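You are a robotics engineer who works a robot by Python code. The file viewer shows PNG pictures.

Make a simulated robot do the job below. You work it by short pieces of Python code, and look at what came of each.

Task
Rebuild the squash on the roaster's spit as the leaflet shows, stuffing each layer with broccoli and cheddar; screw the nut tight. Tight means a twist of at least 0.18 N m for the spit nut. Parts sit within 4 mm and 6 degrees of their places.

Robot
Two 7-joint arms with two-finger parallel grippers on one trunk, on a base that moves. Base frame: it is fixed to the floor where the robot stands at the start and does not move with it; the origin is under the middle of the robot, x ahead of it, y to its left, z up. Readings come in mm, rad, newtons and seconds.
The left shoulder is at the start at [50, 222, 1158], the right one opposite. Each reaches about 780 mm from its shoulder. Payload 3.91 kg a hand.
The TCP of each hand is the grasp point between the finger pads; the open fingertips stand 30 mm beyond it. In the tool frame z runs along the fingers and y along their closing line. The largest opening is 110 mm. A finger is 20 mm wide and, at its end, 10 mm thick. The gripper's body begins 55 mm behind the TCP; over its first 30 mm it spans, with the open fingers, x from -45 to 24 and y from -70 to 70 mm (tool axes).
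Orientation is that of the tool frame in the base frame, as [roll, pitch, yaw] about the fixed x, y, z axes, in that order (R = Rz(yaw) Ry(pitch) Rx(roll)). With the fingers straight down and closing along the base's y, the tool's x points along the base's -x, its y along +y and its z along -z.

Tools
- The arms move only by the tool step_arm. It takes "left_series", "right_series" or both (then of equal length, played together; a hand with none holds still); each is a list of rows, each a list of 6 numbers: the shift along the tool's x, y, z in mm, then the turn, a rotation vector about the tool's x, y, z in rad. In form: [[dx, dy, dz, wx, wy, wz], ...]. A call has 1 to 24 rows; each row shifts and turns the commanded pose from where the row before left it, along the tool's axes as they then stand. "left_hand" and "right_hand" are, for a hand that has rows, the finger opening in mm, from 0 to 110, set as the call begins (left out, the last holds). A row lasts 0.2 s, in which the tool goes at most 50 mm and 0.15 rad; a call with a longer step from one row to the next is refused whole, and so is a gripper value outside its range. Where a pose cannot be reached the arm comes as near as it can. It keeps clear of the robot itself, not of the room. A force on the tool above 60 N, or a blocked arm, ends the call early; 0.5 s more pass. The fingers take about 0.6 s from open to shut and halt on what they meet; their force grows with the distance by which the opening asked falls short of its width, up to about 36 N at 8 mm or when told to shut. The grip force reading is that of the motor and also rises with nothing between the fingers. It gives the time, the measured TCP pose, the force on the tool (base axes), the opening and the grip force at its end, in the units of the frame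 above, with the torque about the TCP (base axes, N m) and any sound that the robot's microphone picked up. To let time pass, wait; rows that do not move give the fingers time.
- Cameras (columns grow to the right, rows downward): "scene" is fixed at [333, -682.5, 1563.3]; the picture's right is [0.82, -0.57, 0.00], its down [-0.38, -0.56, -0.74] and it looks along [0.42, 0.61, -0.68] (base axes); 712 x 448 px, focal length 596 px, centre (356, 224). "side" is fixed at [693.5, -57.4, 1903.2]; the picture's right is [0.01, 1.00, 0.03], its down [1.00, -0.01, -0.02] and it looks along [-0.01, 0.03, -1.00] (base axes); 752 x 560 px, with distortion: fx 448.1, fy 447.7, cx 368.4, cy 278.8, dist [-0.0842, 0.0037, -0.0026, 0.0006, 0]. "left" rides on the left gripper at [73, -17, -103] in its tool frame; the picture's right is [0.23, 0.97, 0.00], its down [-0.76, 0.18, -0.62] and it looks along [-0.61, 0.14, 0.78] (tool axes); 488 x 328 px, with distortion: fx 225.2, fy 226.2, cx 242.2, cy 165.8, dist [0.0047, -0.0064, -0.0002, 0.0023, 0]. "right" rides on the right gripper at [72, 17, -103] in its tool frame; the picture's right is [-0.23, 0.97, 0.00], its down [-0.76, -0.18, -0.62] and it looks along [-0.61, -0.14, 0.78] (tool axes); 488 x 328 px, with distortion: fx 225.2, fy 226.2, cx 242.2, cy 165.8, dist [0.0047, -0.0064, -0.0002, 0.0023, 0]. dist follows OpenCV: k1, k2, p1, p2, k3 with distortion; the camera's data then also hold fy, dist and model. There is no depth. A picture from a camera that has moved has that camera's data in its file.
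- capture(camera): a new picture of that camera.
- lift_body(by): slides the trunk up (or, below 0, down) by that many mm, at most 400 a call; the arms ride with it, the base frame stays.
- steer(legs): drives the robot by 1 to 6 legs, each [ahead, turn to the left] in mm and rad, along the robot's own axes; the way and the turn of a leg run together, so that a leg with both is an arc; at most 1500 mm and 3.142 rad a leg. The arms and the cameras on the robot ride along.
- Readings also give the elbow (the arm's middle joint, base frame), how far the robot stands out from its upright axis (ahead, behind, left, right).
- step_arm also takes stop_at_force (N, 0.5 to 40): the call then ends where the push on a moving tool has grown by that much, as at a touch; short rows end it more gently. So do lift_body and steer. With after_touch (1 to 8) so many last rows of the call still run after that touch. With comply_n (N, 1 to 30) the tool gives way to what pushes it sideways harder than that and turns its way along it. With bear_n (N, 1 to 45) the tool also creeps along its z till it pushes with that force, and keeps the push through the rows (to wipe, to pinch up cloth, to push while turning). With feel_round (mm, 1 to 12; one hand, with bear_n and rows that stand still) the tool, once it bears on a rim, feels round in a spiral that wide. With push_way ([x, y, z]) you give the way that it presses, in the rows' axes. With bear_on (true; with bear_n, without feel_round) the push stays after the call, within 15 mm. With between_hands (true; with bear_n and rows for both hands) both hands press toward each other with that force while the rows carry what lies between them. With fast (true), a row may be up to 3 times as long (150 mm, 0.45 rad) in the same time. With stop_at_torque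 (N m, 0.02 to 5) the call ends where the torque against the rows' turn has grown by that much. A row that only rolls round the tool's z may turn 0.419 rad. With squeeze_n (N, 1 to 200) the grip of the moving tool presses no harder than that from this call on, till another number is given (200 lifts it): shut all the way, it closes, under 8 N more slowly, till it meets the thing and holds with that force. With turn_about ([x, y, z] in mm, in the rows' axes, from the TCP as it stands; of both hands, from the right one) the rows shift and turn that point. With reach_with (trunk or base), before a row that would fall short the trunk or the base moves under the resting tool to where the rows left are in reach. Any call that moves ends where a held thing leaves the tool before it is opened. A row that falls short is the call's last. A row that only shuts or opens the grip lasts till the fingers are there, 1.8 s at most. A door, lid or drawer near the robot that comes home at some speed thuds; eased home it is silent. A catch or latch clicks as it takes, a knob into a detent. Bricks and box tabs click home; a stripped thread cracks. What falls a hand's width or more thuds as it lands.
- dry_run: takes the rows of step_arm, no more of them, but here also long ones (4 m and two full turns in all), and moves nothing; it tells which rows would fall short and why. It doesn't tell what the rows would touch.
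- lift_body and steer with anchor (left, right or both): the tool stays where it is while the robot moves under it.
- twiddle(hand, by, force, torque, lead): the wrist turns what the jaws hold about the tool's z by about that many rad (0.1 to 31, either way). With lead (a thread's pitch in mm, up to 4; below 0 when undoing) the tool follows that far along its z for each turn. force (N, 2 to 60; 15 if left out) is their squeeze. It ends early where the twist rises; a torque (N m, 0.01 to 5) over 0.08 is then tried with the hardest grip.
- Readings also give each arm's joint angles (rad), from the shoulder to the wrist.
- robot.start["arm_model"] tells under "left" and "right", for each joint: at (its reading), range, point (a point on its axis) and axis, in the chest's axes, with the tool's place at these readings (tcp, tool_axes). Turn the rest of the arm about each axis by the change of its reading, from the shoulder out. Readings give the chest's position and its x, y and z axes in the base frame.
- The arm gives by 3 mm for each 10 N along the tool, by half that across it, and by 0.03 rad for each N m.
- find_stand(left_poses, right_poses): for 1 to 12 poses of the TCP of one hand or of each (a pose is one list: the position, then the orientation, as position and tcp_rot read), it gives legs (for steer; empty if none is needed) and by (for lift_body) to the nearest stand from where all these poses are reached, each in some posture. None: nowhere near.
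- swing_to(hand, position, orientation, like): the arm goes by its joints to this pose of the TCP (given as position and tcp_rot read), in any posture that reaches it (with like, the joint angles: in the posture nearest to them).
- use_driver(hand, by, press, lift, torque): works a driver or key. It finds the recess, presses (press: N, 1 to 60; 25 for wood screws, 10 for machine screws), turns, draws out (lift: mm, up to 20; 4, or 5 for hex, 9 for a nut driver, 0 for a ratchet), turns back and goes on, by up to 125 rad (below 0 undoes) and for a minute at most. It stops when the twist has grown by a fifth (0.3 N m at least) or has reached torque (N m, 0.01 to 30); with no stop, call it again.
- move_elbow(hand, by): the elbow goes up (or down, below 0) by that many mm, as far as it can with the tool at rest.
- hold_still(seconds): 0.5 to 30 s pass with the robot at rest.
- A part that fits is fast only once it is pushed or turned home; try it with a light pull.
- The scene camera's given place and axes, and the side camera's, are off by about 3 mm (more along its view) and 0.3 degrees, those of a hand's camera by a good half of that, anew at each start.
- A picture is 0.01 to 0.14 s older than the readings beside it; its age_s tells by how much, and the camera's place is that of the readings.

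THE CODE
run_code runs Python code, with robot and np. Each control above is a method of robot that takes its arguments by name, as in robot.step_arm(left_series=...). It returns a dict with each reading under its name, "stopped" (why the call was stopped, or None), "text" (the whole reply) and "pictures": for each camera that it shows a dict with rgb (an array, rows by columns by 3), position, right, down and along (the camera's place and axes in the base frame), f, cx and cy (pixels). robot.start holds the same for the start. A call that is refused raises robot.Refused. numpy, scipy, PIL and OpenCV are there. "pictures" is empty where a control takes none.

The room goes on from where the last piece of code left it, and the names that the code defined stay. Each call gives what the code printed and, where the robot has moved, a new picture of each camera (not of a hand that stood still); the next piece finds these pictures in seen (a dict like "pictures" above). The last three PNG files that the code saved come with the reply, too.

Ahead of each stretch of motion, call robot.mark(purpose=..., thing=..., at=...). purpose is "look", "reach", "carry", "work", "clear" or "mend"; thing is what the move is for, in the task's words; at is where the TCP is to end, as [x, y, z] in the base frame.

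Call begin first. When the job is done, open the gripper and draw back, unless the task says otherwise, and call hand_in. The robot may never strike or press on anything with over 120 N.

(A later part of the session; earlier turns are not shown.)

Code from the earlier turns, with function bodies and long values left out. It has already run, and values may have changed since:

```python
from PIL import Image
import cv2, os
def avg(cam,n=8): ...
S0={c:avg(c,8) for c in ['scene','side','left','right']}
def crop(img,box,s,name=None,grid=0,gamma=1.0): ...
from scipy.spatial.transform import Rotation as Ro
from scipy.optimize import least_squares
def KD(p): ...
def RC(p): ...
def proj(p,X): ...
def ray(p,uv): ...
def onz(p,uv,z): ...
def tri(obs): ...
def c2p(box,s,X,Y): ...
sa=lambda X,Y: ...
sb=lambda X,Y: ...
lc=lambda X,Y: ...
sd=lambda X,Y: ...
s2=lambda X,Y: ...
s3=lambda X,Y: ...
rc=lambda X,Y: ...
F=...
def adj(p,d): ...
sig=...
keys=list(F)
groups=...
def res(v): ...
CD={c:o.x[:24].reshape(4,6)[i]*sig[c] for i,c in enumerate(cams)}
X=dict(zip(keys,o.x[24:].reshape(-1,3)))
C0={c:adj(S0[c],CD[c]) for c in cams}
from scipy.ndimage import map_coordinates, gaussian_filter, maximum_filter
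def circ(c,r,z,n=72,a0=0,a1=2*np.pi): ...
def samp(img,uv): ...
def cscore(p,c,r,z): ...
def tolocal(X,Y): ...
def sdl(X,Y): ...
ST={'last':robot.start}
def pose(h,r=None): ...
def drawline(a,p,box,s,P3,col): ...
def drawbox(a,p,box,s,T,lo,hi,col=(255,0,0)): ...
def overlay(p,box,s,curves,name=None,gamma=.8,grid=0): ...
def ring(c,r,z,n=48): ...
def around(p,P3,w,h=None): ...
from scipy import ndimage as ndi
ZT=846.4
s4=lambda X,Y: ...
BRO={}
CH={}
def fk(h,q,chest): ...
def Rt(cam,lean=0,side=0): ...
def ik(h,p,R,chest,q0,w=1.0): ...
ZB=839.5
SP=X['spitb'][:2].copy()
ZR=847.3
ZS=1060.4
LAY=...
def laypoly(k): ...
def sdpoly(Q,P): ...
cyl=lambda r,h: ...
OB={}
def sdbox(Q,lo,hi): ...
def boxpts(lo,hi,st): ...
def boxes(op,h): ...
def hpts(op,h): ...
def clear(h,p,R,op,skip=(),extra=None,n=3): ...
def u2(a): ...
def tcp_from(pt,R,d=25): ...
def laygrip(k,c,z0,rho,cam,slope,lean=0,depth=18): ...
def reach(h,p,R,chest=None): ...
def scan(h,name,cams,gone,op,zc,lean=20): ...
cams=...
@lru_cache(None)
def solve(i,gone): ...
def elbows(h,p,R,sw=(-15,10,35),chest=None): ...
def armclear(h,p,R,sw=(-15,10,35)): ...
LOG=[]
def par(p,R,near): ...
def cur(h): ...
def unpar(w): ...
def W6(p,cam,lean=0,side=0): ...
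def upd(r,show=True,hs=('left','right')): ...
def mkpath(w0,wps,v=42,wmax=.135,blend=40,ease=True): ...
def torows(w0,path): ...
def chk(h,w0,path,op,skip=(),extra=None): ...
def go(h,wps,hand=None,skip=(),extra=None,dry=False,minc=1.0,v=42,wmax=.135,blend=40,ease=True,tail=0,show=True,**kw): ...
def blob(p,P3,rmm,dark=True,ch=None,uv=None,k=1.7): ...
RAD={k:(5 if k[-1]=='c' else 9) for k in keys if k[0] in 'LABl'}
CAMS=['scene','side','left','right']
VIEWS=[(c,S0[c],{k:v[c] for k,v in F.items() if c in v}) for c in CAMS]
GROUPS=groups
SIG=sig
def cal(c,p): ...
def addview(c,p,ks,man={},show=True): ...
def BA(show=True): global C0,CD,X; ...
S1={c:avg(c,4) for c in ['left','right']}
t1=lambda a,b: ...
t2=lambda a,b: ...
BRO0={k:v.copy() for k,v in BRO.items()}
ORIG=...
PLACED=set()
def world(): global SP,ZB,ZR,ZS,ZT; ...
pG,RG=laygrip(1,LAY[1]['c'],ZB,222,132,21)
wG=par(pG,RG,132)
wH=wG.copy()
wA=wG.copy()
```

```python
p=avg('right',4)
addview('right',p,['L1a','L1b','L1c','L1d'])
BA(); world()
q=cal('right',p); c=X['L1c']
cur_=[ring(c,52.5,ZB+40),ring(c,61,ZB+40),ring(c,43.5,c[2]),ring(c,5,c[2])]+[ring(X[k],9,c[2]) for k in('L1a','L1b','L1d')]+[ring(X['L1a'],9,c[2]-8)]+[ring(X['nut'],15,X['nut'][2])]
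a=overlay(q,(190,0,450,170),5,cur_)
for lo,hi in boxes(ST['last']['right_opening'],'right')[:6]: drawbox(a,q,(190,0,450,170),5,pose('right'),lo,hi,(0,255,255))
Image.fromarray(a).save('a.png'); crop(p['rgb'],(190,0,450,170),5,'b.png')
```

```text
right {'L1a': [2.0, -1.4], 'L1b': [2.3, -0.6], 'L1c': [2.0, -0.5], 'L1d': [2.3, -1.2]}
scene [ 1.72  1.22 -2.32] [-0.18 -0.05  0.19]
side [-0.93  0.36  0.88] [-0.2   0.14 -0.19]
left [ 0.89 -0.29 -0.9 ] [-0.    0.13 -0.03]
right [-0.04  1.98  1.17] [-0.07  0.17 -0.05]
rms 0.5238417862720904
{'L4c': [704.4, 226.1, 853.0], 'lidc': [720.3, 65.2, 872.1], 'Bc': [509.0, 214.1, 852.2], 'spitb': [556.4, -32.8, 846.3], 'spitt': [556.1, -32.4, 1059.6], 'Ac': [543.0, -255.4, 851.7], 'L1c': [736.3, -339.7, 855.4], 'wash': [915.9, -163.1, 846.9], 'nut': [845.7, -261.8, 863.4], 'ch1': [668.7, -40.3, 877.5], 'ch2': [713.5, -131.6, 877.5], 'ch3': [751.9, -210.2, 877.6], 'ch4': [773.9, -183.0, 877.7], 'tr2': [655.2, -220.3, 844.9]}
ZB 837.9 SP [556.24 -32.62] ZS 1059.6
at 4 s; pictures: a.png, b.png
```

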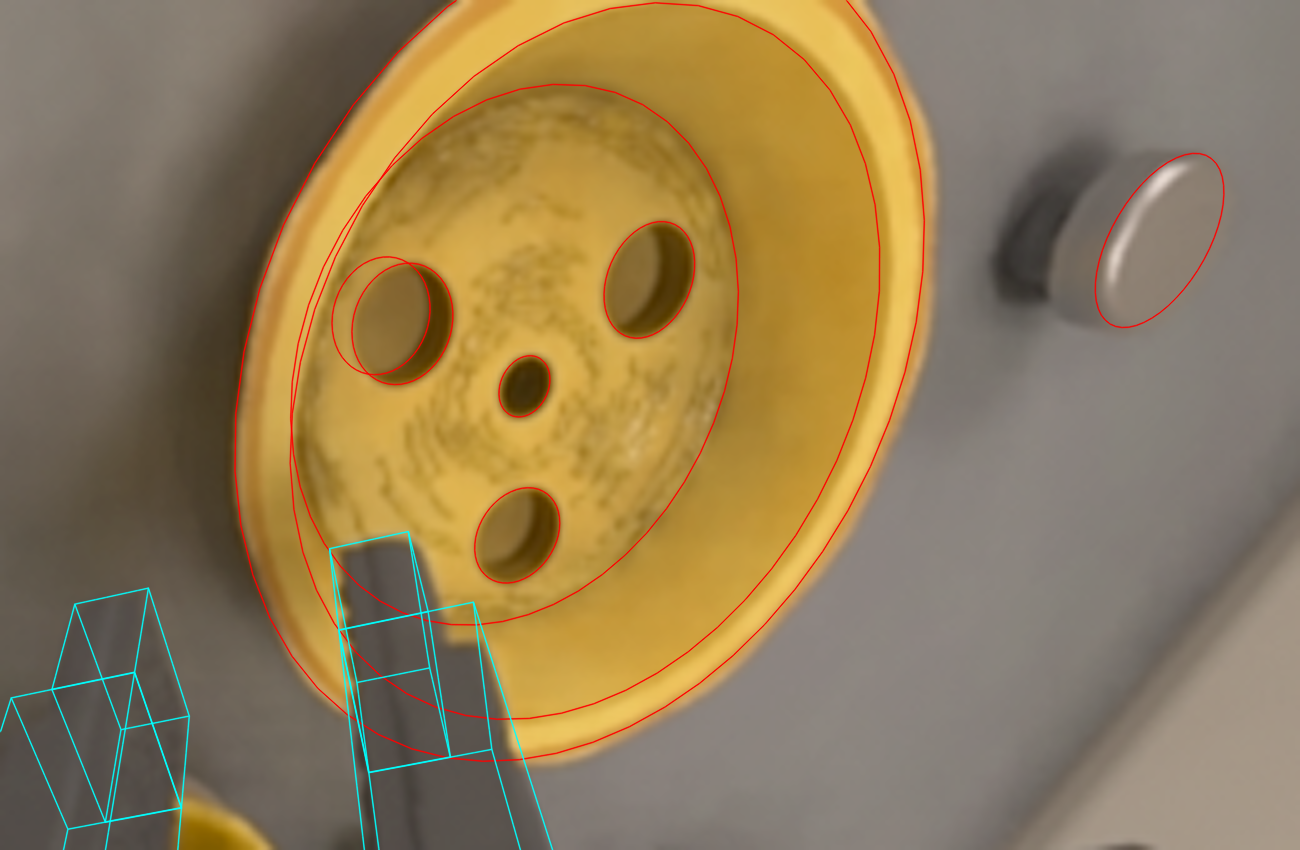

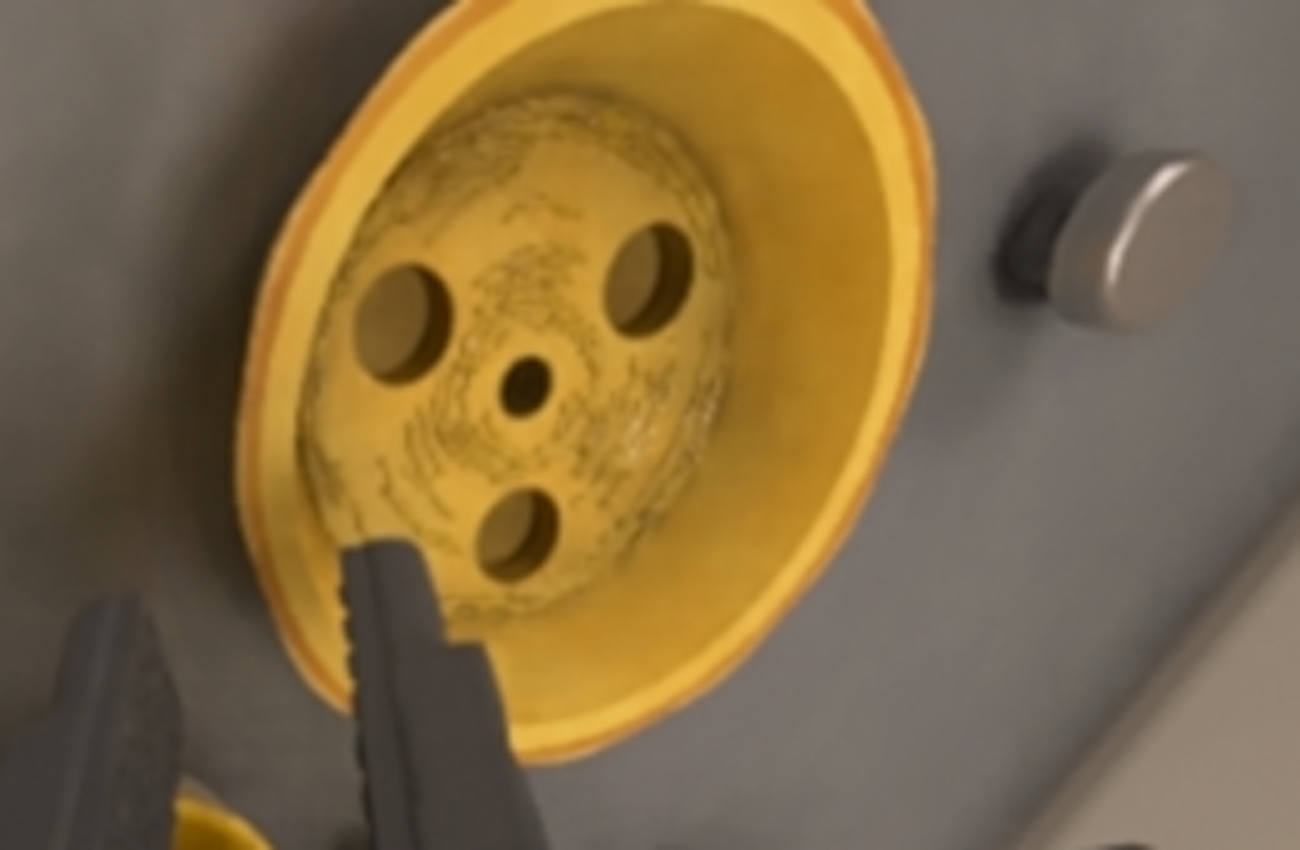

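```python
for k,(hr) in {1:24.,2:25.5,3:25.,4:25.}.items(): LAY[k]['hr']=hr
RP=8.8; RH=5.0; PR=26.5
def laycirc(k,ri=None,hr=None,rp=None,use=(0,1,2,3,4)):
    L=LAY[k]; ri=ri or L['ri']; hr=hr or L['hr']; rp=rp or RP
    C=[(np.zeros(3),RH,16)]+[(PR*u2(a),rp,24) for a in (0,120,240)]+[(np.array([0,0,hr]),ri,90)]
    return [C[i] for i in use]
def cpts(C):
    P=[];N=[]
    for c,r,n in C:
        u=circ((0,0),1,0,n); P.append(c+r*u); N.append(u)
    return np.vstack(P),np.vstack(N)
def edges(q,P,N,axis,w=3,thr=6,yellow=True):
    a=proj(q,P); t=proj(q,P+.2*np.cross(axis,N))-a; n=np.c_[t[:,1],-t[:,0]]; n/=np.linalg.norm(n,axis=1,keepdims=True)
    n*=np.sign(((proj(q,P+.2*N)-a)*n).sum(1))[:,None]
    s=np.arange(-w-1.5,w+1.51,.25); uv=a[:,None]+n[:,None]*s[None,:,None]
    img=q['rgb'].astype(float); I=np.stack([map_coordinates(img[...,i],[uv[...,1],uv[...,0]],order=1,mode='nearest') for i in range(3)],-1)
    g=I[...,:2].mean(2); d=ndi.gaussian_filter1d(g,2,axis=1,order=1,mode='nearest')*4; d[:,:6]=0; d[:,-6:]=0
    j=d.argmax(1); i=np.arange(len(j)); H,W=img.shape[:2]
    ok=(d[i,j]>thr)&(j>6)&(j<len(s)-7)&(a[:,0]>3)&(a[:,0]<W-4)&(a[:,1]>3)&(a[:,1]<H-4)
    jj=np.clip(j,6,len(s)-7); den=d[i,jj-1]-2*d[i,jj]+d[i,jj+1]; off=s[jj]+.25*np.clip(.5*(d[i,jj-1]-d[i,jj+1])/np.where(den==0,1,den),-1,1)
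    if yellow:
        for dj in (-6,6):
            cc=I[i,jj+dj]; ok&=(cc[:,0]>1.45*cc[:,2]+2)&(cc[:,0]>cc[:,1]*.98)
    return a+n*off[:,None],n,ok
def fitlay(k,qs,c0,R0,free='xyzabc',shape=False,use=(0,1,2,3,4),ws=(5,3,2,1.5),name=None,wts=None,show=True):
    c=np.array(c0,float); R=np.array(R0); sh=np.array([LAY[k]['ri'],LAY[k]['hr'],RP]); m=np.array([f in free for f in 'xyzabc']+[shape]*3)
    for w in ws:
        P,N=cpts(laycirc(k,*sh,use=use)); E=[edges(q,c+P@R.T,N@R.T,R[:,2],w if q['f']<300 else min(w,2)) for q in qs]
        def res(v):
            x=np.zeros(9); x[m]=v; R2=Ro.from_rotvec(x[3:6]/60).as_matrix()@R; P,_=cpts(laycirc(k,*(sh+x[6:]),use=use)); Wd=c+x[:3]+P@R2.T
            return np.concatenate([((proj(q,Wd)-e)*n).sum(1)[ok]*(wts[i] if wts else 1) for i,(q,(e,n,ok)) in enumerate(zip(qs,E))])
        o=least_squares(res,np.zeros(m.sum()),loss='cauchy',f_scale=.3); x=np.zeros(9); x[m]=o.x
        c=c+x[:3]; R=Ro.from_rotvec(x[3:6]/60).as_matrix()@R; sh=sh+x[6:]
    yaw=np.degrees(np.arctan2(R[1,0],R[0,0]))
    if show: print('L%d'%k,'c',c,'tilt(deg x,y)',np.degrees(R[:2,2]),'yaw',round(yaw,1),'shape',sh,'n',[int(e[2].sum()) for e in E],'mad',np.median(abs(o.fun)).round(2))
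    if name:
        T=[]
        for q in qs:
            cs=[c+ring(cc,r,cc[2])@R.T for cc,r,n in laycirc(k,*sh)]; uv=proj(q,cs[-1]); hw=int(np.ptp(uv,axis=0).max()*.62); hw=min(hw,160)
            T.append(cv2.resize(overlay(q,around(q,c+R[:,2]*15,hw),max(2,350//hw),cs),(660,660)))
        Image.fromarray(np.hstack(T)).save(name)
    return c,R,sh
Rz=lambda a:Ro.from_euler('z',a,degrees=True).as_matrix()
def now(c,n=3): return cal(c,avg(c,n))
qr=cal('right',p); qr1=cal('right',S1['right']); ql1=cal('left',S1['left'])
for k,n,qs in [(1,'L1c',[qr,qr1,C0['scene'],C0['side']]),(2,'Bc',[C0['left'],C0['side'],now('scene')]),(3,'Ac',[qr1,C0['right'],C0['scene'],C0['side']]),(4,'L4c',[ql1,C0['left'],C0['scene'],C0['side']])]:
    c,R,sh=fitlay(k,qs,X[n],Rz(LAY[k]['a']),'xyzc',True,ws=(2,1.5,1.5)); LAY[k]['ri'],LAY[k]['hr']=sh[:2]
c1,R1,_=fitlay(1,[qr],X['L1c'],Rz(62.7),name='a.png')
```

```text
L1 c [ 736.33 -339.7   855.6 ] tilt(deg x,y) [0. 0.] yaw 63.0 shape [52.59 24.31  8.93] n [154, 178, 177, 178] mad 0.15
L2 c [508.96 213.77 852.52] tilt(deg x,y) [0. 0.] yaw 81.7 shape [61.02 25.07  8.89] n [178, 178, 170] mad 0.12
L3 c [ 543.18 -255.39  851.49] tilt(deg x,y) [0. 0.] yaw 7.9 shape [57.55 24.92  8.88] n [150, 178, 178, 178] mad 0.18
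L4 c [704.79 226.38 852.59] tilt(deg x,y) [0. 0.] yaw 14.4 shape [45.29 24.98  8.79] n [178, 173, 151, 172] mad 0.15
L1 c [ 735.96 -339.79  856.21] tilt(deg x,y) [ 0.04 -0.11] yaw 63.1 shape [52.59 24.31  8.8 ] n [154] mad 0.09
at 4 s; pictures: a.png
```

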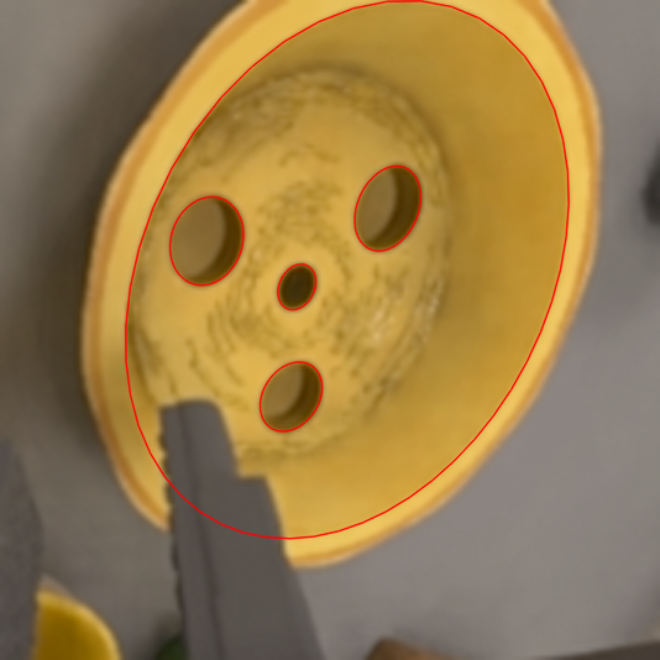

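```python
def grip(h,op,n=1,**kw):
    return upd(robot.step_arm(**{h+'_series':[[0.]*6]*n,h+'_hand':float(op)},**kw),True,(h,))
pG,RG=laygrip(1,c1[:2],880.2-40,222,132,21,depth=19)
wG=par(pG,RG,132)
robot.mark(purpose='reach',thing='bottom squash layer',at=list(pG))
r=go('right',[wG],v=20)
r=grip('right',0,squeeze_n=200)
q=now('right'); c1g,R1g,_=fitlay(1,[q],c1,R1,name='a.png')
```

```text
4 rows; clearance [('L1', (6.8, 2)), ('cup0', (14.4, 1)), ('table', (16.1, 3)), ('tray', (132.3, 3)), ('arm', (347.4, 3))]
right pose [ 690.9  -376.    891.    131.7    -0.06  -20.95] F [-0.3, -0.1, 0.7] T [-0.02, -0.01, 0.0] op 23.8 gf 0.1 q [-1.11  2.21  0.5   1.43 -0.83  0.66 -2.3 ] elb [403.0, -454.7, 1230.4]
t 5.4 stopped: None chest [176.8, -0.3, 1159.9]
  > right joints allow a turn about the tool's z of: [5.934, -0.698]
   err [-0.1   4.26  1.16 -0.3  -0.06  0.05]
right pose [ 689.1  -377.    891.    132.25    0.18  -21.41] F [0.1, 0.3, -0.2] T [0.06, 0.02, 0.0] op 10.3 gf 36.4 q [-1.1   2.2   0.49  1.44 -0.84  0.65 -2.3 ] elb [401.8, -459.5, 1225.8]
t 6.6 stopped: None chest [176.8, -0.2, 1159.9]
  > right joints allow a turn about the tool's z of: [5.934, -0.698]
L1 c [ 733.79 -339.86  857.61] tilt(deg x,y) [-0.47  0.61] yaw 64.1 shape [52.59 24.31  8.8 ] n [161] mad 0.1
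at 7 s; pictures: scene, right, side, a.png
```

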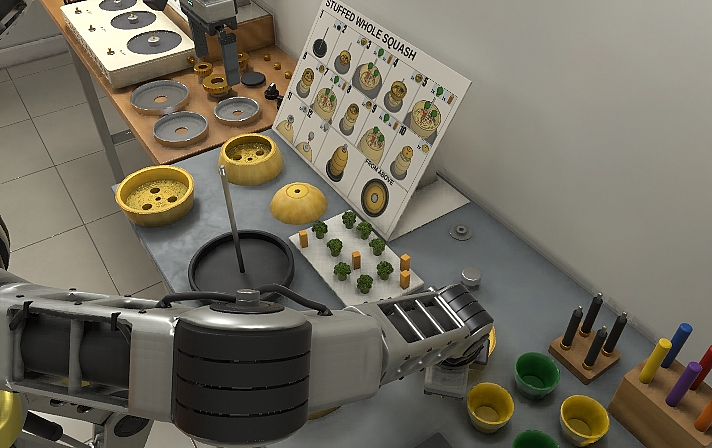

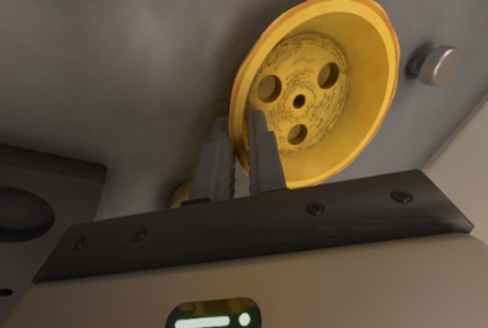

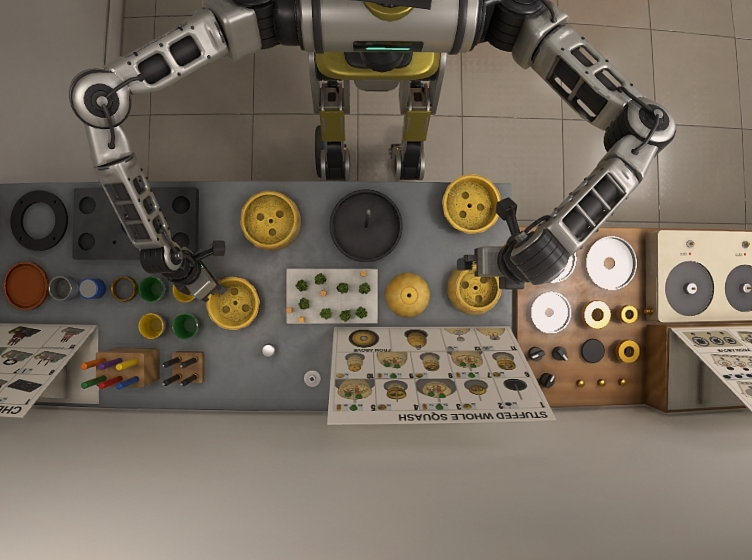

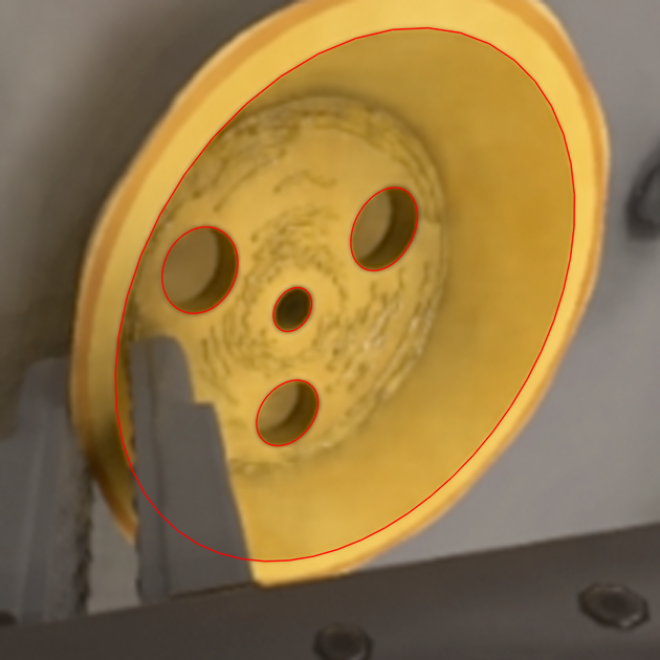

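```python
CMD={'right':W6([691.3,-378.4,890.2],132.23,.18,-21.17),'left':cur('left')}
def applyrows(w,rows):
    p,R=unpar(w); c=w[3]
    for r_ in rows:
        p=p+R@np.array(r_[:3]); R=R@Ro.from_rotvec(r_[3:]).as_matrix(); w=par(p,R,c); c=w[3]
    return w
def go(h,wps,hand=None,skip=(),extra=None,dry=False,minc=1.0,v=42,wmax=.135,blend=40,ease=True,tail=0,show=True,base='cmd',**kw):
    w0=cur(h) if base=='meas' else CMD[h]; path=mkpath(w0,wps,v,wmax,blend,ease); rows=torows(w0,path)+[[0.]*6]*tail
    o0=ST['last'][h+'_opening']; o1=o0 if hand is None else hand
    c=chk(h,w0,path,lambda t:o0+np.clip(o1-o0,-30*max(t-1,0),40*t),skip,extra)
    if show: print(len(rows),'rows; clearance',c)
    if dry: print(robot.dry_run(**{h+'_series':rows[:24]})['text']); return path
    if c[0][1][0]<minc: raise RuntimeError('too close %s'%c)
    nch=int(np.ceil(len(rows)/24)); sz=int(np.ceil(len(rows)/nch))
    for i in range(0,len(rows),sz):
        a={h+'_series':rows[i:i+sz]}
        if hand is not None and i==0: a[h+'_hand']=float(hand)
        r=upd(robot.step_arm(**a,**kw),show,(h,))
        if r['stopped']: CMD[h]=cur(h); break
        CMD[h]=applyrows(CMD[h],rows[i:i+sz])
    if show: print('   to goal',cur(h)-path[-1],' to cmd',cur(h)-CMD[h])
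    return r
def inhand(h,c,R):
    p,Rh=pose(h); return Rh.T@(c-p),Rh.T@R
def toolfor(held,c,R,near):
    Rh=R@held[1].T; return par(np.array(c,float)-Rh@held[0],Rh,near)
def laypts(k,held):
    fl=LAY[k]['fl']; P=laypoly(k); Q=np.vstack([circ((0,0),r,z-fl,40) for r,z in P[1:7]]+[circ((0,0),r,-fl,30) for r in np.arange(10,P[1,0],6)])
    return held[0]+Q@held[1].T
def up(w,dz): w=np.array(w,float); w[2]+=dz; return w
def back(w,d): w=np.array(w,float); w[:3]-=unpar(w)[1][:,2]*d; return w
LAY[1]['fl']=17.6
H=inhand('right',c1g,R1g); print(H)
wT=toolfor(H,np.r_[SP,ZS+LAY[1]['fl']+10],Rz(60),130); print(wT)
w1=up(CMD['right'],70); w2=wT.copy(); w2[:2]+=(w1[:2]-wT[:2])*.42; w2[2]+=12
ex=laypts(1,H)
go('right',[w1,w2,wT],skip=('L1','table'),extra=ex,dry=True,blend=60)
robot.mark(purpose='carry',thing='bottom squash layer',at=list(wT[:3]-[0,0,225]))
r=go('right',[w1,w2,wT],skip=('L1','table'),extra=ex,blend=60,v=36)
```

```text
(array([-2.39, 41.86, 52.28]), array([[ 0.37,  0.93,  0.01],
       [ 0.86, -0.35,  0.37],
       [ 0.34, -0.13, -0.93]]))
[ 509.24  -66.83 1120.59  127.82   -0.64  -21.46]
14 rows; clearance [('spit', (11.9, 12)), ('cup0', (19.9, 0)), ('cup1', (24.2, 0)), ('tray', (72.9, 0)), ('leaflet', (174.6, 4))]
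every row is in reach
15 rows; clearance [('spit', (11.8, 13)), ('cup0', (19.4, 0)), ('cup1', (23.8, 0)), ('tray', (72.3, 0)), ('leaflet', (174.6, 4))]
right pose [ 509.8   -66.4  1121.8   127.62   -0.74  -21.12] F [0.0, 0.7, -1.5] T [-0.07, 0.08, -0.01] op 10.2 gf 36.0 q [-0.61  2.52  1.14  2.24 -1.1   1.03 -0.78] elb [376.6, -381.5, 1359.3]
t 10.2 stopped: None chest [178.0, 1.1, 1157.4]
  > right joints allow a turn about the tool's z of: [3.84, -2.269]
   to goal [ 0.56  0.43  1.21 -0.21 -0.09  0.35]  to cmd [ 0.56  0.43  1.21 -0.21 -0.09  0.35]
at 10 s; pictures: scene, right, side
```

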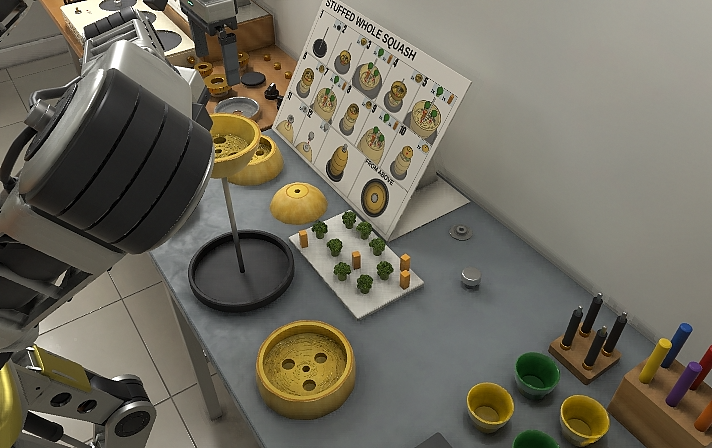

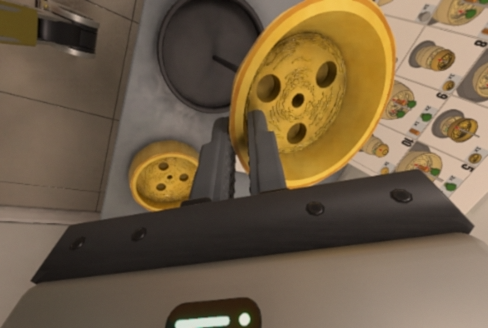

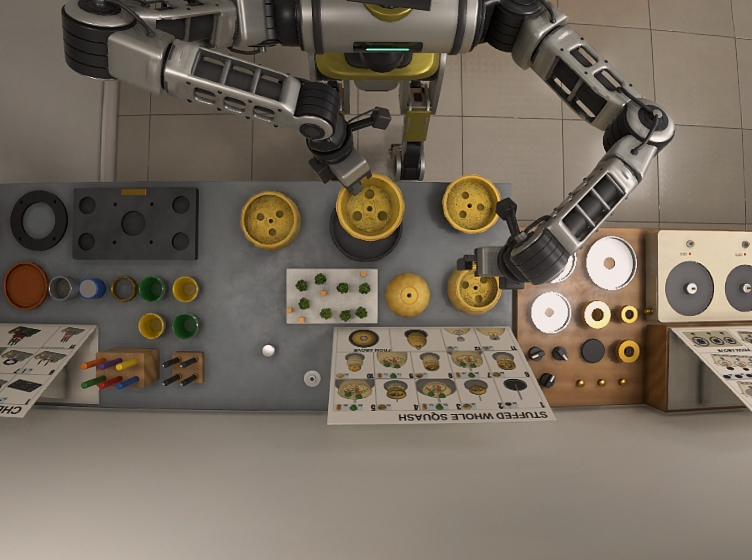

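```python
def held_world(h,H): p,R=pose(h); return p+R@H[0],R@H[1]
pr=avg('right',4); qr=cal('right',pr); qs=now('side',6); qc=now('scene',6)
c0,R0=held_world('right',H)
c,R,_=fitlay(1,[qr],c0,R0); print('in hand',inhand('right',c,R)[0])
cs,Rs,_=fitlay(1,[qs],c,R,'xyc')
c3,R3,_=fitlay(1,[qs,qc],c,R,'xyzc')
fitlay(1,[qr,qs,qc],c,R,name='a.png')
# spit line and roaster in the views
def spitcur(sp): return [np.linspace(np.r_[sp,ZR],np.r_[sp,ZS],10),ring(sp,4,ZS),ring(sp,4,ZR),ring(sp,85,ZB+21.5),ring(sp,78.5,ZB+21.5)]
A=[overlay(qr,(150,0,270,120),6,spitcur(SP),gamma=.5),overlay(C0['side'],around(C0['side'],np.r_[SP,ZS],10),36,spitcur(SP)[1:2],gamma=.7)]
B=[overlay(C0['scene'],around(C0['scene'],np.r_[SP,ZS-10],12),30,spitcur(SP)[:2],gamma=.8),overlay(C0['scene'],around(C0['scene'],np.r_[SP,ZR+10],12),30,spitcur(SP)[:3],gamma=.5)]
Image.fromarray(np.vstack([np.hstack(A),np.hstack(B)])).save('b.png')
print(SP)
```

```text
L1 c [ 553.84  -31.97 1087.01] tilt(deg x,y) [1.36 0.73] yaw 60.3 shape [52.59 24.31  8.8 ] n [163] mad 0.12
in hand [-0.29 39.61 52.59]
L1 c [ 555.46  -31.25 1087.01] tilt(deg x,y) [1.36 0.72] yaw 60.3 shape [52.59 24.31  8.8 ] n [165] mad 0.13
L1 c [ 555.16  -31.15 1085.37] tilt(deg x,y) [1.36 0.72] yaw 60.2 shape [52.59 24.31  8.8 ] n [165, 94] mad 0.13
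L1 c [ 555.15  -31.59 1085.65] tilt(deg x,y) [0.79 1.  ] yaw 60.2 shape [52.59 24.31  8.8 ] n [162, 165, 93] mad 0.21
[556.24 -32.62]
at 10 s; pictures: a.png, b.png
```

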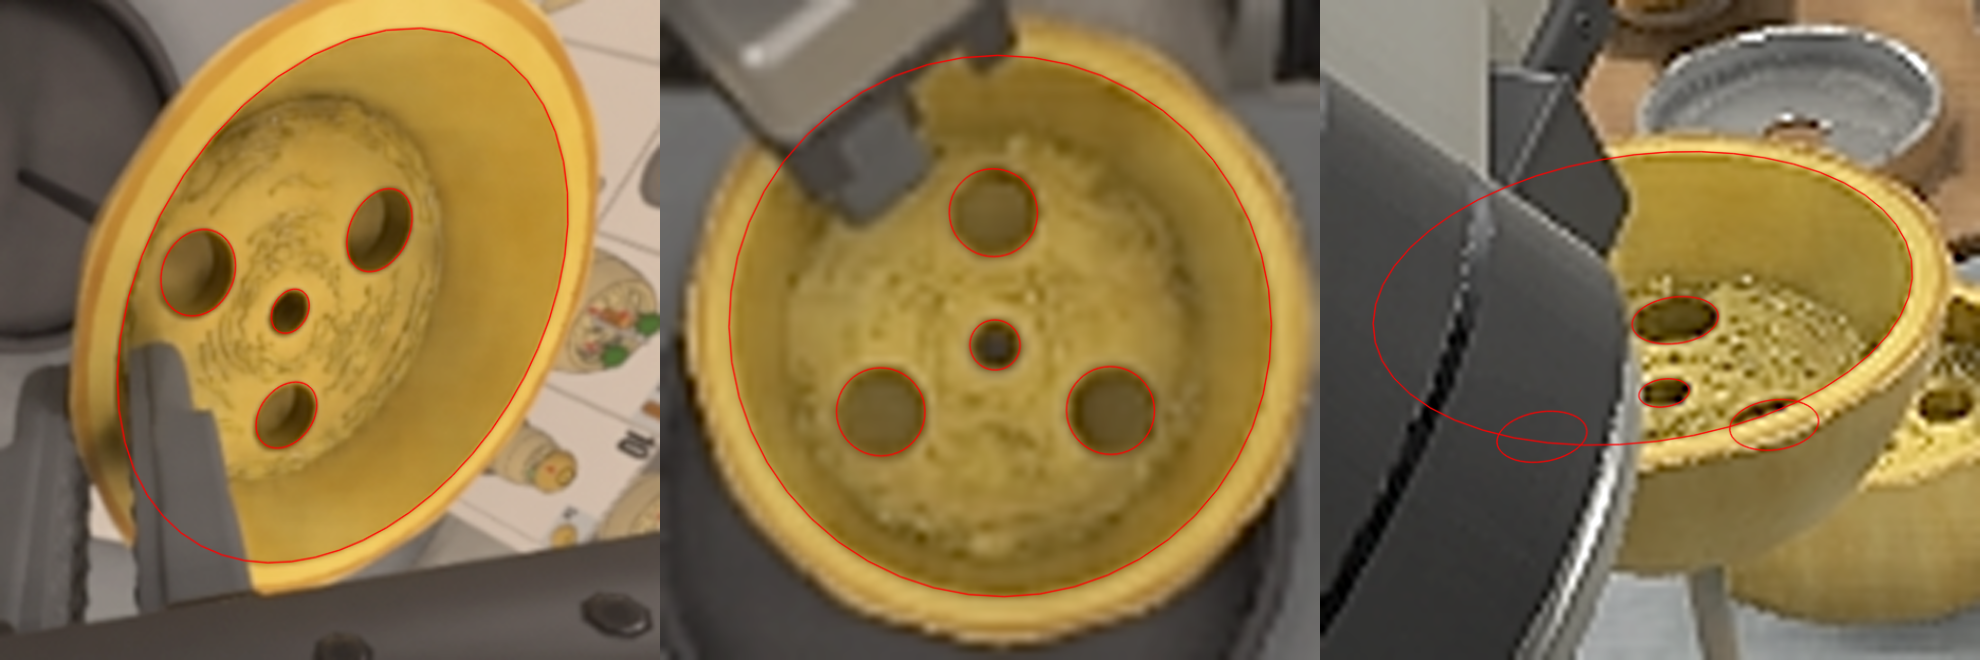

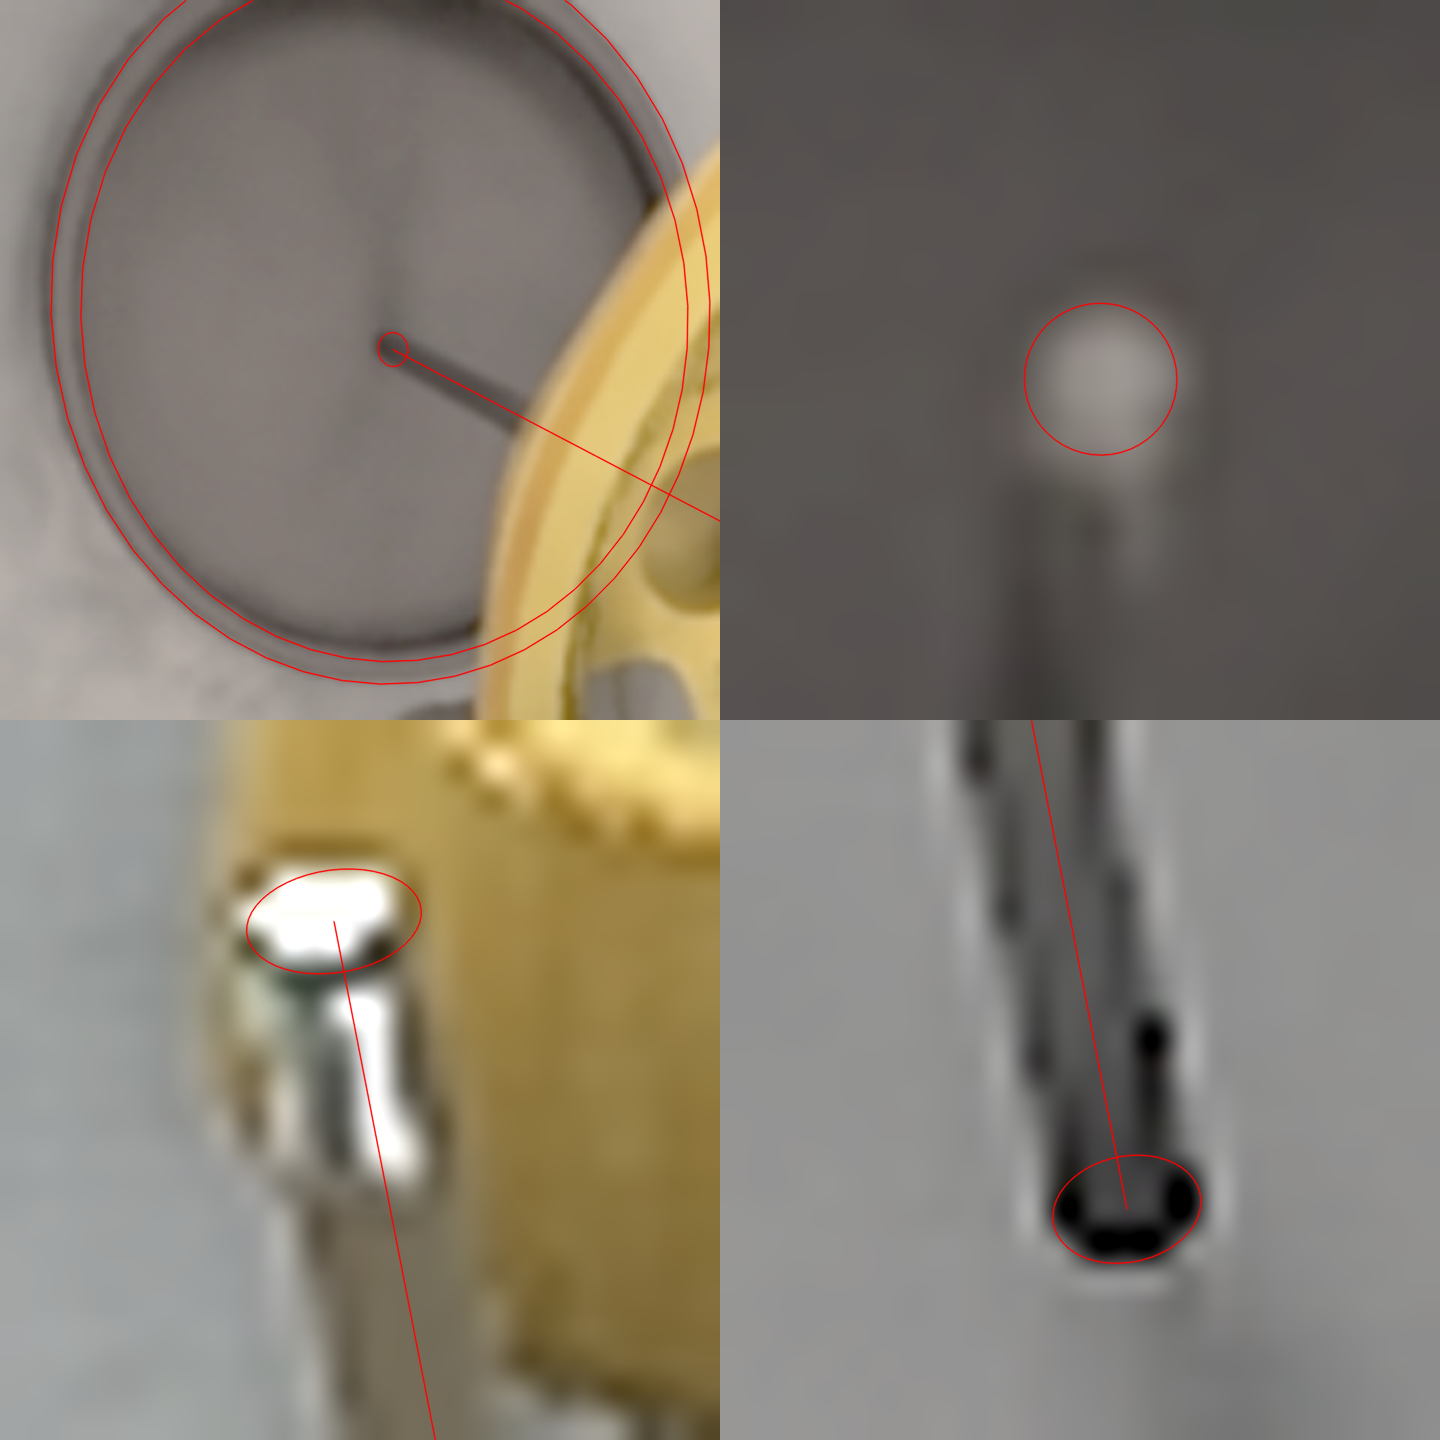

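```python
def rel(p,r,h):
    a,R=pose(h,r); return R.T@(p['position']-a),np.degrees(Ro.from_matrix(R.T@RC(p)).as_rotvec())
print(rel(S0['right'],robot.start,'right'),rel(S0['left'],robot.start,'left'))
print(rel(S1['right'],LOG[0],'right'),rel(S1['left'],LOG[0],'left'))
print(rel(VIEWS[-1][1],LOG[1],'right'))
print(rel(pr,ST['last'],'right'))
for i in range(3):
    r=robot.capture(camera='right'); print(r['right_position'] if 'right_position' in r else list(r),r['pictures']['right']['position'],r.get('t'))
print(r['text'])
print(seen['right']['position'],rel(seen['right'],ST['last'],'right'))
```

```text
(array([  74.39,   17.98, -103.59]), array([-27.33, -34.45,  98.82])) (array([  73.59,  -16.88, -103.8 ]), array([-32.4 , -25.88,  73.68]))
(array([  72.45,   17.93, -102.08]), array([-27.41, -34.47,  98.78])) (array([  72.51,  -16.49, -103.  ]), array([-32.45, -25.78,  73.7 ]))
(array([  73.83,   17.49, -102.78]), array([-27.62, -34.5 ,  98.75]))
(array([  73.97,   15.47, -103.82]), array([-27.41, -34.46,  98.73]))
['stopped', 'text', 'taken', 'pictures'] [ 447.   -23.1 1225.1] None
['stopped', 'text', 'taken', 'pictures'] [ 447.   -23.1 1225.1] None
['stopped', 'text', 'taken', 'pictures'] [ 447.   -23.1 1225.1] None
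taken
[ 447.   -23.1 1225.1] (array([  73.97,   15.47, -103.82]), array([-27.41, -34.46,  98.73]))
at 10 s; pictures: none, as the robot has not moved
```

```python
def rawpose(h,r): return np.array(r[h+'_position'],float),Ro.from_euler('xyz',r[h+'_tcp_rot']).as_matrix()
def mrot(h,L): return Ro.from_matrix([rawpose(h,r)[1].T@RC(p) for p,r in L]).mean().as_matrix()
MOUNT={'right':(np.array([72.5,17,-103.]),mrot('right',[(S0['right'],robot.start),(S1['right'],LOG[0]),(VIEWS[-1][1],LOG[1]),(pr,ST['last'])])),
       'left':(np.array([72.5,-17,-103.]),mrot('left',[(S0['left'],robot.start),(S1['left'],LOG[0])]))}
def fused(h,p,r):
    a,R=rawpose(h,r); t,Rm=MOUNT[h]; R2=Ro.from_matrix([R,RC(p)@Rm.T]).mean().as_matrix()
    return (a+p['position']-R2@t)/2,R2
def remount(h,p,T):
    q=dict(p); t,Rm=MOUNT[h]; q['position']=T[0]+T[1]@t; q['right'],q['down'],q['along']=(T[1]@Rm).T; return q
for i,r_ in [(2,robot.start),(3,robot.start),(4,LOG[0]),(5,LOG[0]),(6,LOG[1])]:
    c_,p_,o_=VIEWS[i]; VIEWS[i]=(c_,remount(c_,p_,fused(c_,p_,r_)),o_)
S0['left']=VIEWS[2][1]; S0['right']=VIEWS[3][1]
FP={}
def pose(h,r=None): return FP[h]
def refuse(h,r):
    p=r['pictures'].get(h) if r.get('pictures') else None
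    if p is None: p=robot.capture(camera=h)['pictures'][h]
    FP[h]=fused(h,p,r)
for h_ in('left','right'): refuse(h_,ST['last'])
_upd=upd
def upd(r,show=True,hs=('left','right')):
    for h in hs: refuse(h,r)
    return _upd(r,show,hs)
def raw(c,n=3):
    p=avg(c,n); return remount(c,p,FP[c]) if c in FP else p
def now(c,n=3): return cal(c,raw(c,n))
# held layer's holes tie the hand camera to the fixed ones
pr=raw('right',4); ps=raw('side',4); pc=raw('scene',4)
c,R,_=fitlay(1,[cal('right',pr)],c,R); cs,Rs,_=fitlay(1,[cal('side',ps),cal('scene',pc)],c,R,'xyzc')
for j,pt in enumerate([np.zeros(3)]+[PR*u2(a) for a in (0,120,240)]):
    k='h1%d'%j; X[k]=c+R@pt
VIEWS.append(('right',pr,{'h1%d'%j:proj(cal('right',pr),c+R@pt)[0] for j,pt in enumerate([np.zeros(3)]+[PR*u2(a) for a in (0,120,240)])}))
for cn,pp in(('side',ps),('scene',pc)): VIEWS.append((cn,pp,{'h1%d'%j:proj(cal(cn,pp),cs+Rs@pt)[0] for j,pt in enumerate([np.zeros(3)]+[PR*u2(a) for a in (0,120,240)])}))
VIEWS[-3][2]['spitb']=c2p((150,0),6,391,349)
VIEWS[0][2]['spitt']=proj(C0['scene'],np.r_[SP,ZS])[0]+[-.4,-.1]; VIEWS[1][2]['spitt']=proj(C0['side'],np.r_[SP,ZS])[0]+[.2,0]
BA(); world()
c,R,_=fitlay(1,[cal('right',pr)],c,R); cs,Rs,_=fitlay(1,[cal('side',ps),cal('scene',pc)],c,R,'xyzc'); print(X['spitt'],cur('right'),CMD['right'])
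```

```text
L1 c [ 555.02  -32.07 1086.92] tilt(deg x,y) [1.34 0.74] yaw 60.2 shape [52.59 24.31  8.8 ] n [164] mad 0.12
L1 c [ 555.16  -31.16 1085.37] tilt(deg x,y) [1.34 0.74] yaw 60.2 shape [52.59 24.31  8.8 ] n [165, 95] mad 0.13
scene [ 1.85  0.57 -2.2 ] [-0.21 -0.05  0.25]
side [-1.87  0.62  1.19] [-0.19  0.17 -0.16]
left [ 0.8  -0.21 -1.22] [-0.03  0.08 -0.01]
right [0.28 1.41 1.25] [-0.1   0.14 -0.03]
rms 0.4829360133419022
{'L4c': [704.5, 225.5, 853.7], 'lidc': [720.3, 64.7, 872.7], 'Bc': [509.3, 213.6, 853.1], 'spitb': [556.5, -32.9, 846.9], 'spitt': [556.3, -32.7, 1060.4], 'Ac': [543.0, -255.5, 852.5], 'L1c': [736.0, -339.8, 855.9], 'wash': [915.7, -163.5, 847.4], 'nut': [845.4, -262.0, 863.9], 'ch1': [668.8, -40.6, 878.0], 'ch2': [713.4, -131.9, 878.0], 'ch3': [751.8, -210.4, 878.1], 'ch4': [773.7, -183.2, 878.2], 'tr2': [655.1, -220.5, 845.5]}
ZB 838.6 SP [556.42 -32.78] ZS 1060.4
L1 c [ 555.22  -31.62 1086.67] tilt(deg x,y) [1.35 0.76] yaw 60.2 shape [52.59 24.31  8.8 ] n [164] mad 0.12
L1 c [ 555.37  -31.59 1086.06] tilt(deg x,y) [1.35 0.76] yaw 60.1 shape [52.59 24.31  8.8 ] n [165, 95] mad 0.14
[ 556.31  -32.7  1060.44] [ 508.67  -66.34 1121.91  127.64   -0.74  -21.11] [ 509.24  -66.83 1120.59  127.82   -0.64  -21.46]
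at 10 s; pictures: none, as the robot has not moved
```

```python
H=inhand('right',(c+cs)/2,R)
wT=toolfor(H,np.r_[X['spitt'][:2],ZS+LAY[1]['fl']+3],Rz(60),130); print(wT)
r=go('right',[wT],skip=('L1','table'),extra=laypts(1,H),base='meas',v=4,tail=1)
def measlay(h,k,H,cams=('side','scene'),name=None):
    c0,R0=held_world(h,H); c,R,_=fitlay(k,[now(h)],c0,R0,name=name)
    cs,Rs,_=fitlay(k,[now(x) for x in cams],c,R,'xyzc' if len(cams)>1 else 'xyc',ws=(2,1.5,1.5)); return c,R,cs
c,R,cs=measlay('right',1,H)
```

```text
[ 508.74  -67.72 1115.01  127.53   -0.51  -22.64]
5 rows; clearance [('spit', (6.7, 3)), ('arm', (211.2, 3)), ('tray', (225.0, 3)), ('leaflet', (276.7, 3))]
right pose [ 508.27  -68.05 1113.25  127.68   -0.51  -22.88] F [0.1, 0.3, -1.5] T [-0.06, 0.09, 0.0] op 10.2 gf 35.9 q [-0.6   2.5   1.12  2.28 -1.15  0.98 -0.75] elb [377.3, -384.7, 1357.1]
t 11.5 stopped: None chest [178.1, 1.1, 1157.4]
  > right joints allow a turn about the tool's z of: [3.665, -2.269]
   to goal [-0.46 -0.33 -1.76  0.15 -0.01 -0.25]  to cmd [-1.08  0.15 -0.44 -0.04 -0.11  0.11]
L1 c [ 555.79  -32.82 1079.76] tilt(deg x,y) [-0.17 -0.12] yaw 60.2 shape [52.59 24.31  8.8 ] n [163] mad 0.11
L1 c [ 555.49  -32.92 1079.86] tilt(deg x,y) [-0.17 -0.12] yaw 60.2 shape [52.59 24.31  8.8 ] n [170, 100] mad 0.14
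at 11 s; pictures: scene, right, side
```

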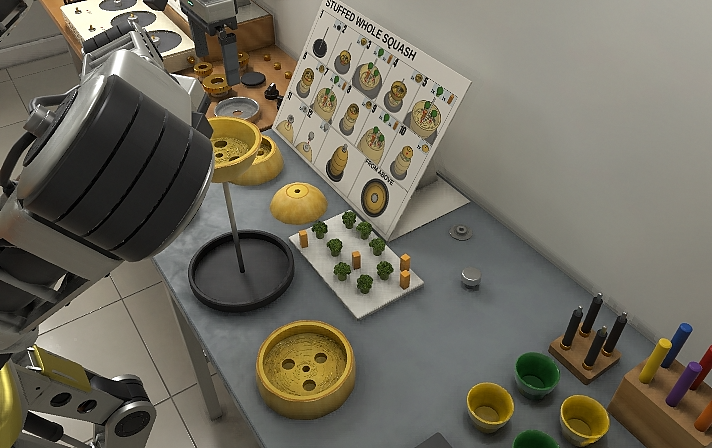

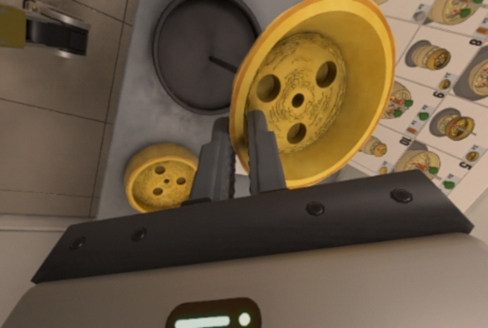

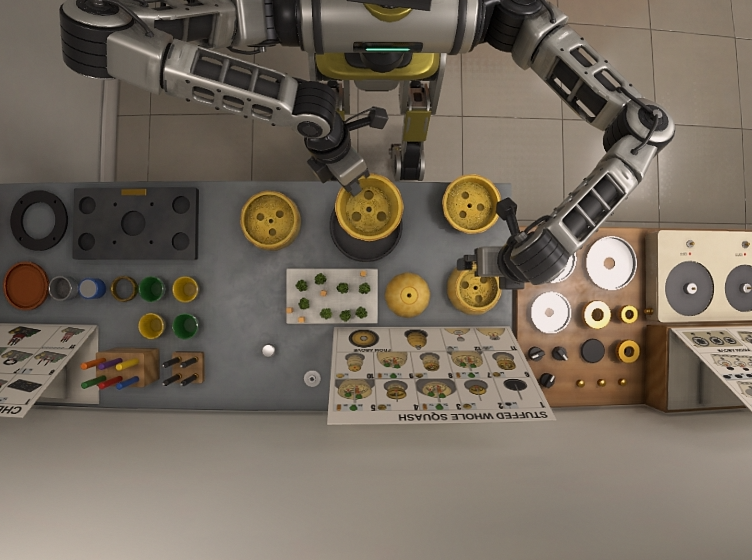

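```python
def shift(w,d): w=np.array(w,float); w[:3]+=d; return w
go('right',[up(CMD['right'],-215)],skip=('L1','table'),dry=True,v=15)
w1=shift(CMD['right'],[.6,.2,-1]); w2=up(w1,-25)
r=go('right',[w1,w2],skip=('L1','table'),v=2.5,blend=1,stop_at_force=2.5)
c,R,cs=measlay('right',1,H,name='a.png')
```

```text
16 rows; clearance [('roaster', (16.9, 15)), ('spit', (25.3, 8)), ('arm', (79.4, 15)), ('tray', (121.5, 15)), ('leaflet', (257.5, 15))]
right hand would fall short: row 13, 14, 15 (row 13: joint 1, 2 at its end (1 is at the shoulder); short by 12.0 mm and 0.0 rad; another posture of the arm reaches the last pose; with reach_with the robot looks for a place from which the rows are in reach)
13 rows; clearance [('spit', (28.9, 12)), ('arm', (189.6, 12)), ('tray', (249.4, 12)), ('leaflet', (331.7, 12))]
right pose [ 508.42  -68.3  1087.1   127.65   -0.59  -22.87] F [-0.5, 0.0, -2.1] T [-0.07, 0.07, 0.0] op 10.2 gf 36.4 q [-0.7   2.5   1.12  2.33 -1.29  0.96 -0.66] elb [394.6, -385.4, 1342.6]
t 14.4 stopped: None chest [177.8, 0.0, 1158.5]
  > right joints allow a turn about the tool's z of: [3.665, -2.269]
   to goal [-1.53 -0.31 -0.59 -0.07 -0.19  0.13]  to cmd [-1.53 -0.31 -0.59 -0.07 -0.19  0.13]
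L1 c [ 555.82  -33.02 1053.53] tilt(deg x,y) [ 0.01 -0.15] yaw 60.2 shape [52.59 24.31  8.8 ] n [158] mad 0.11
L1 c [ 556.68  -33.09 1052.69] tilt(deg x,y) [ 0.01 -0.15] yaw 60.3 shape [52.59 24.31  8.8 ] n [167, 36] mad 0.12
at 14 s; pictures: scene, right, side, a.png
```

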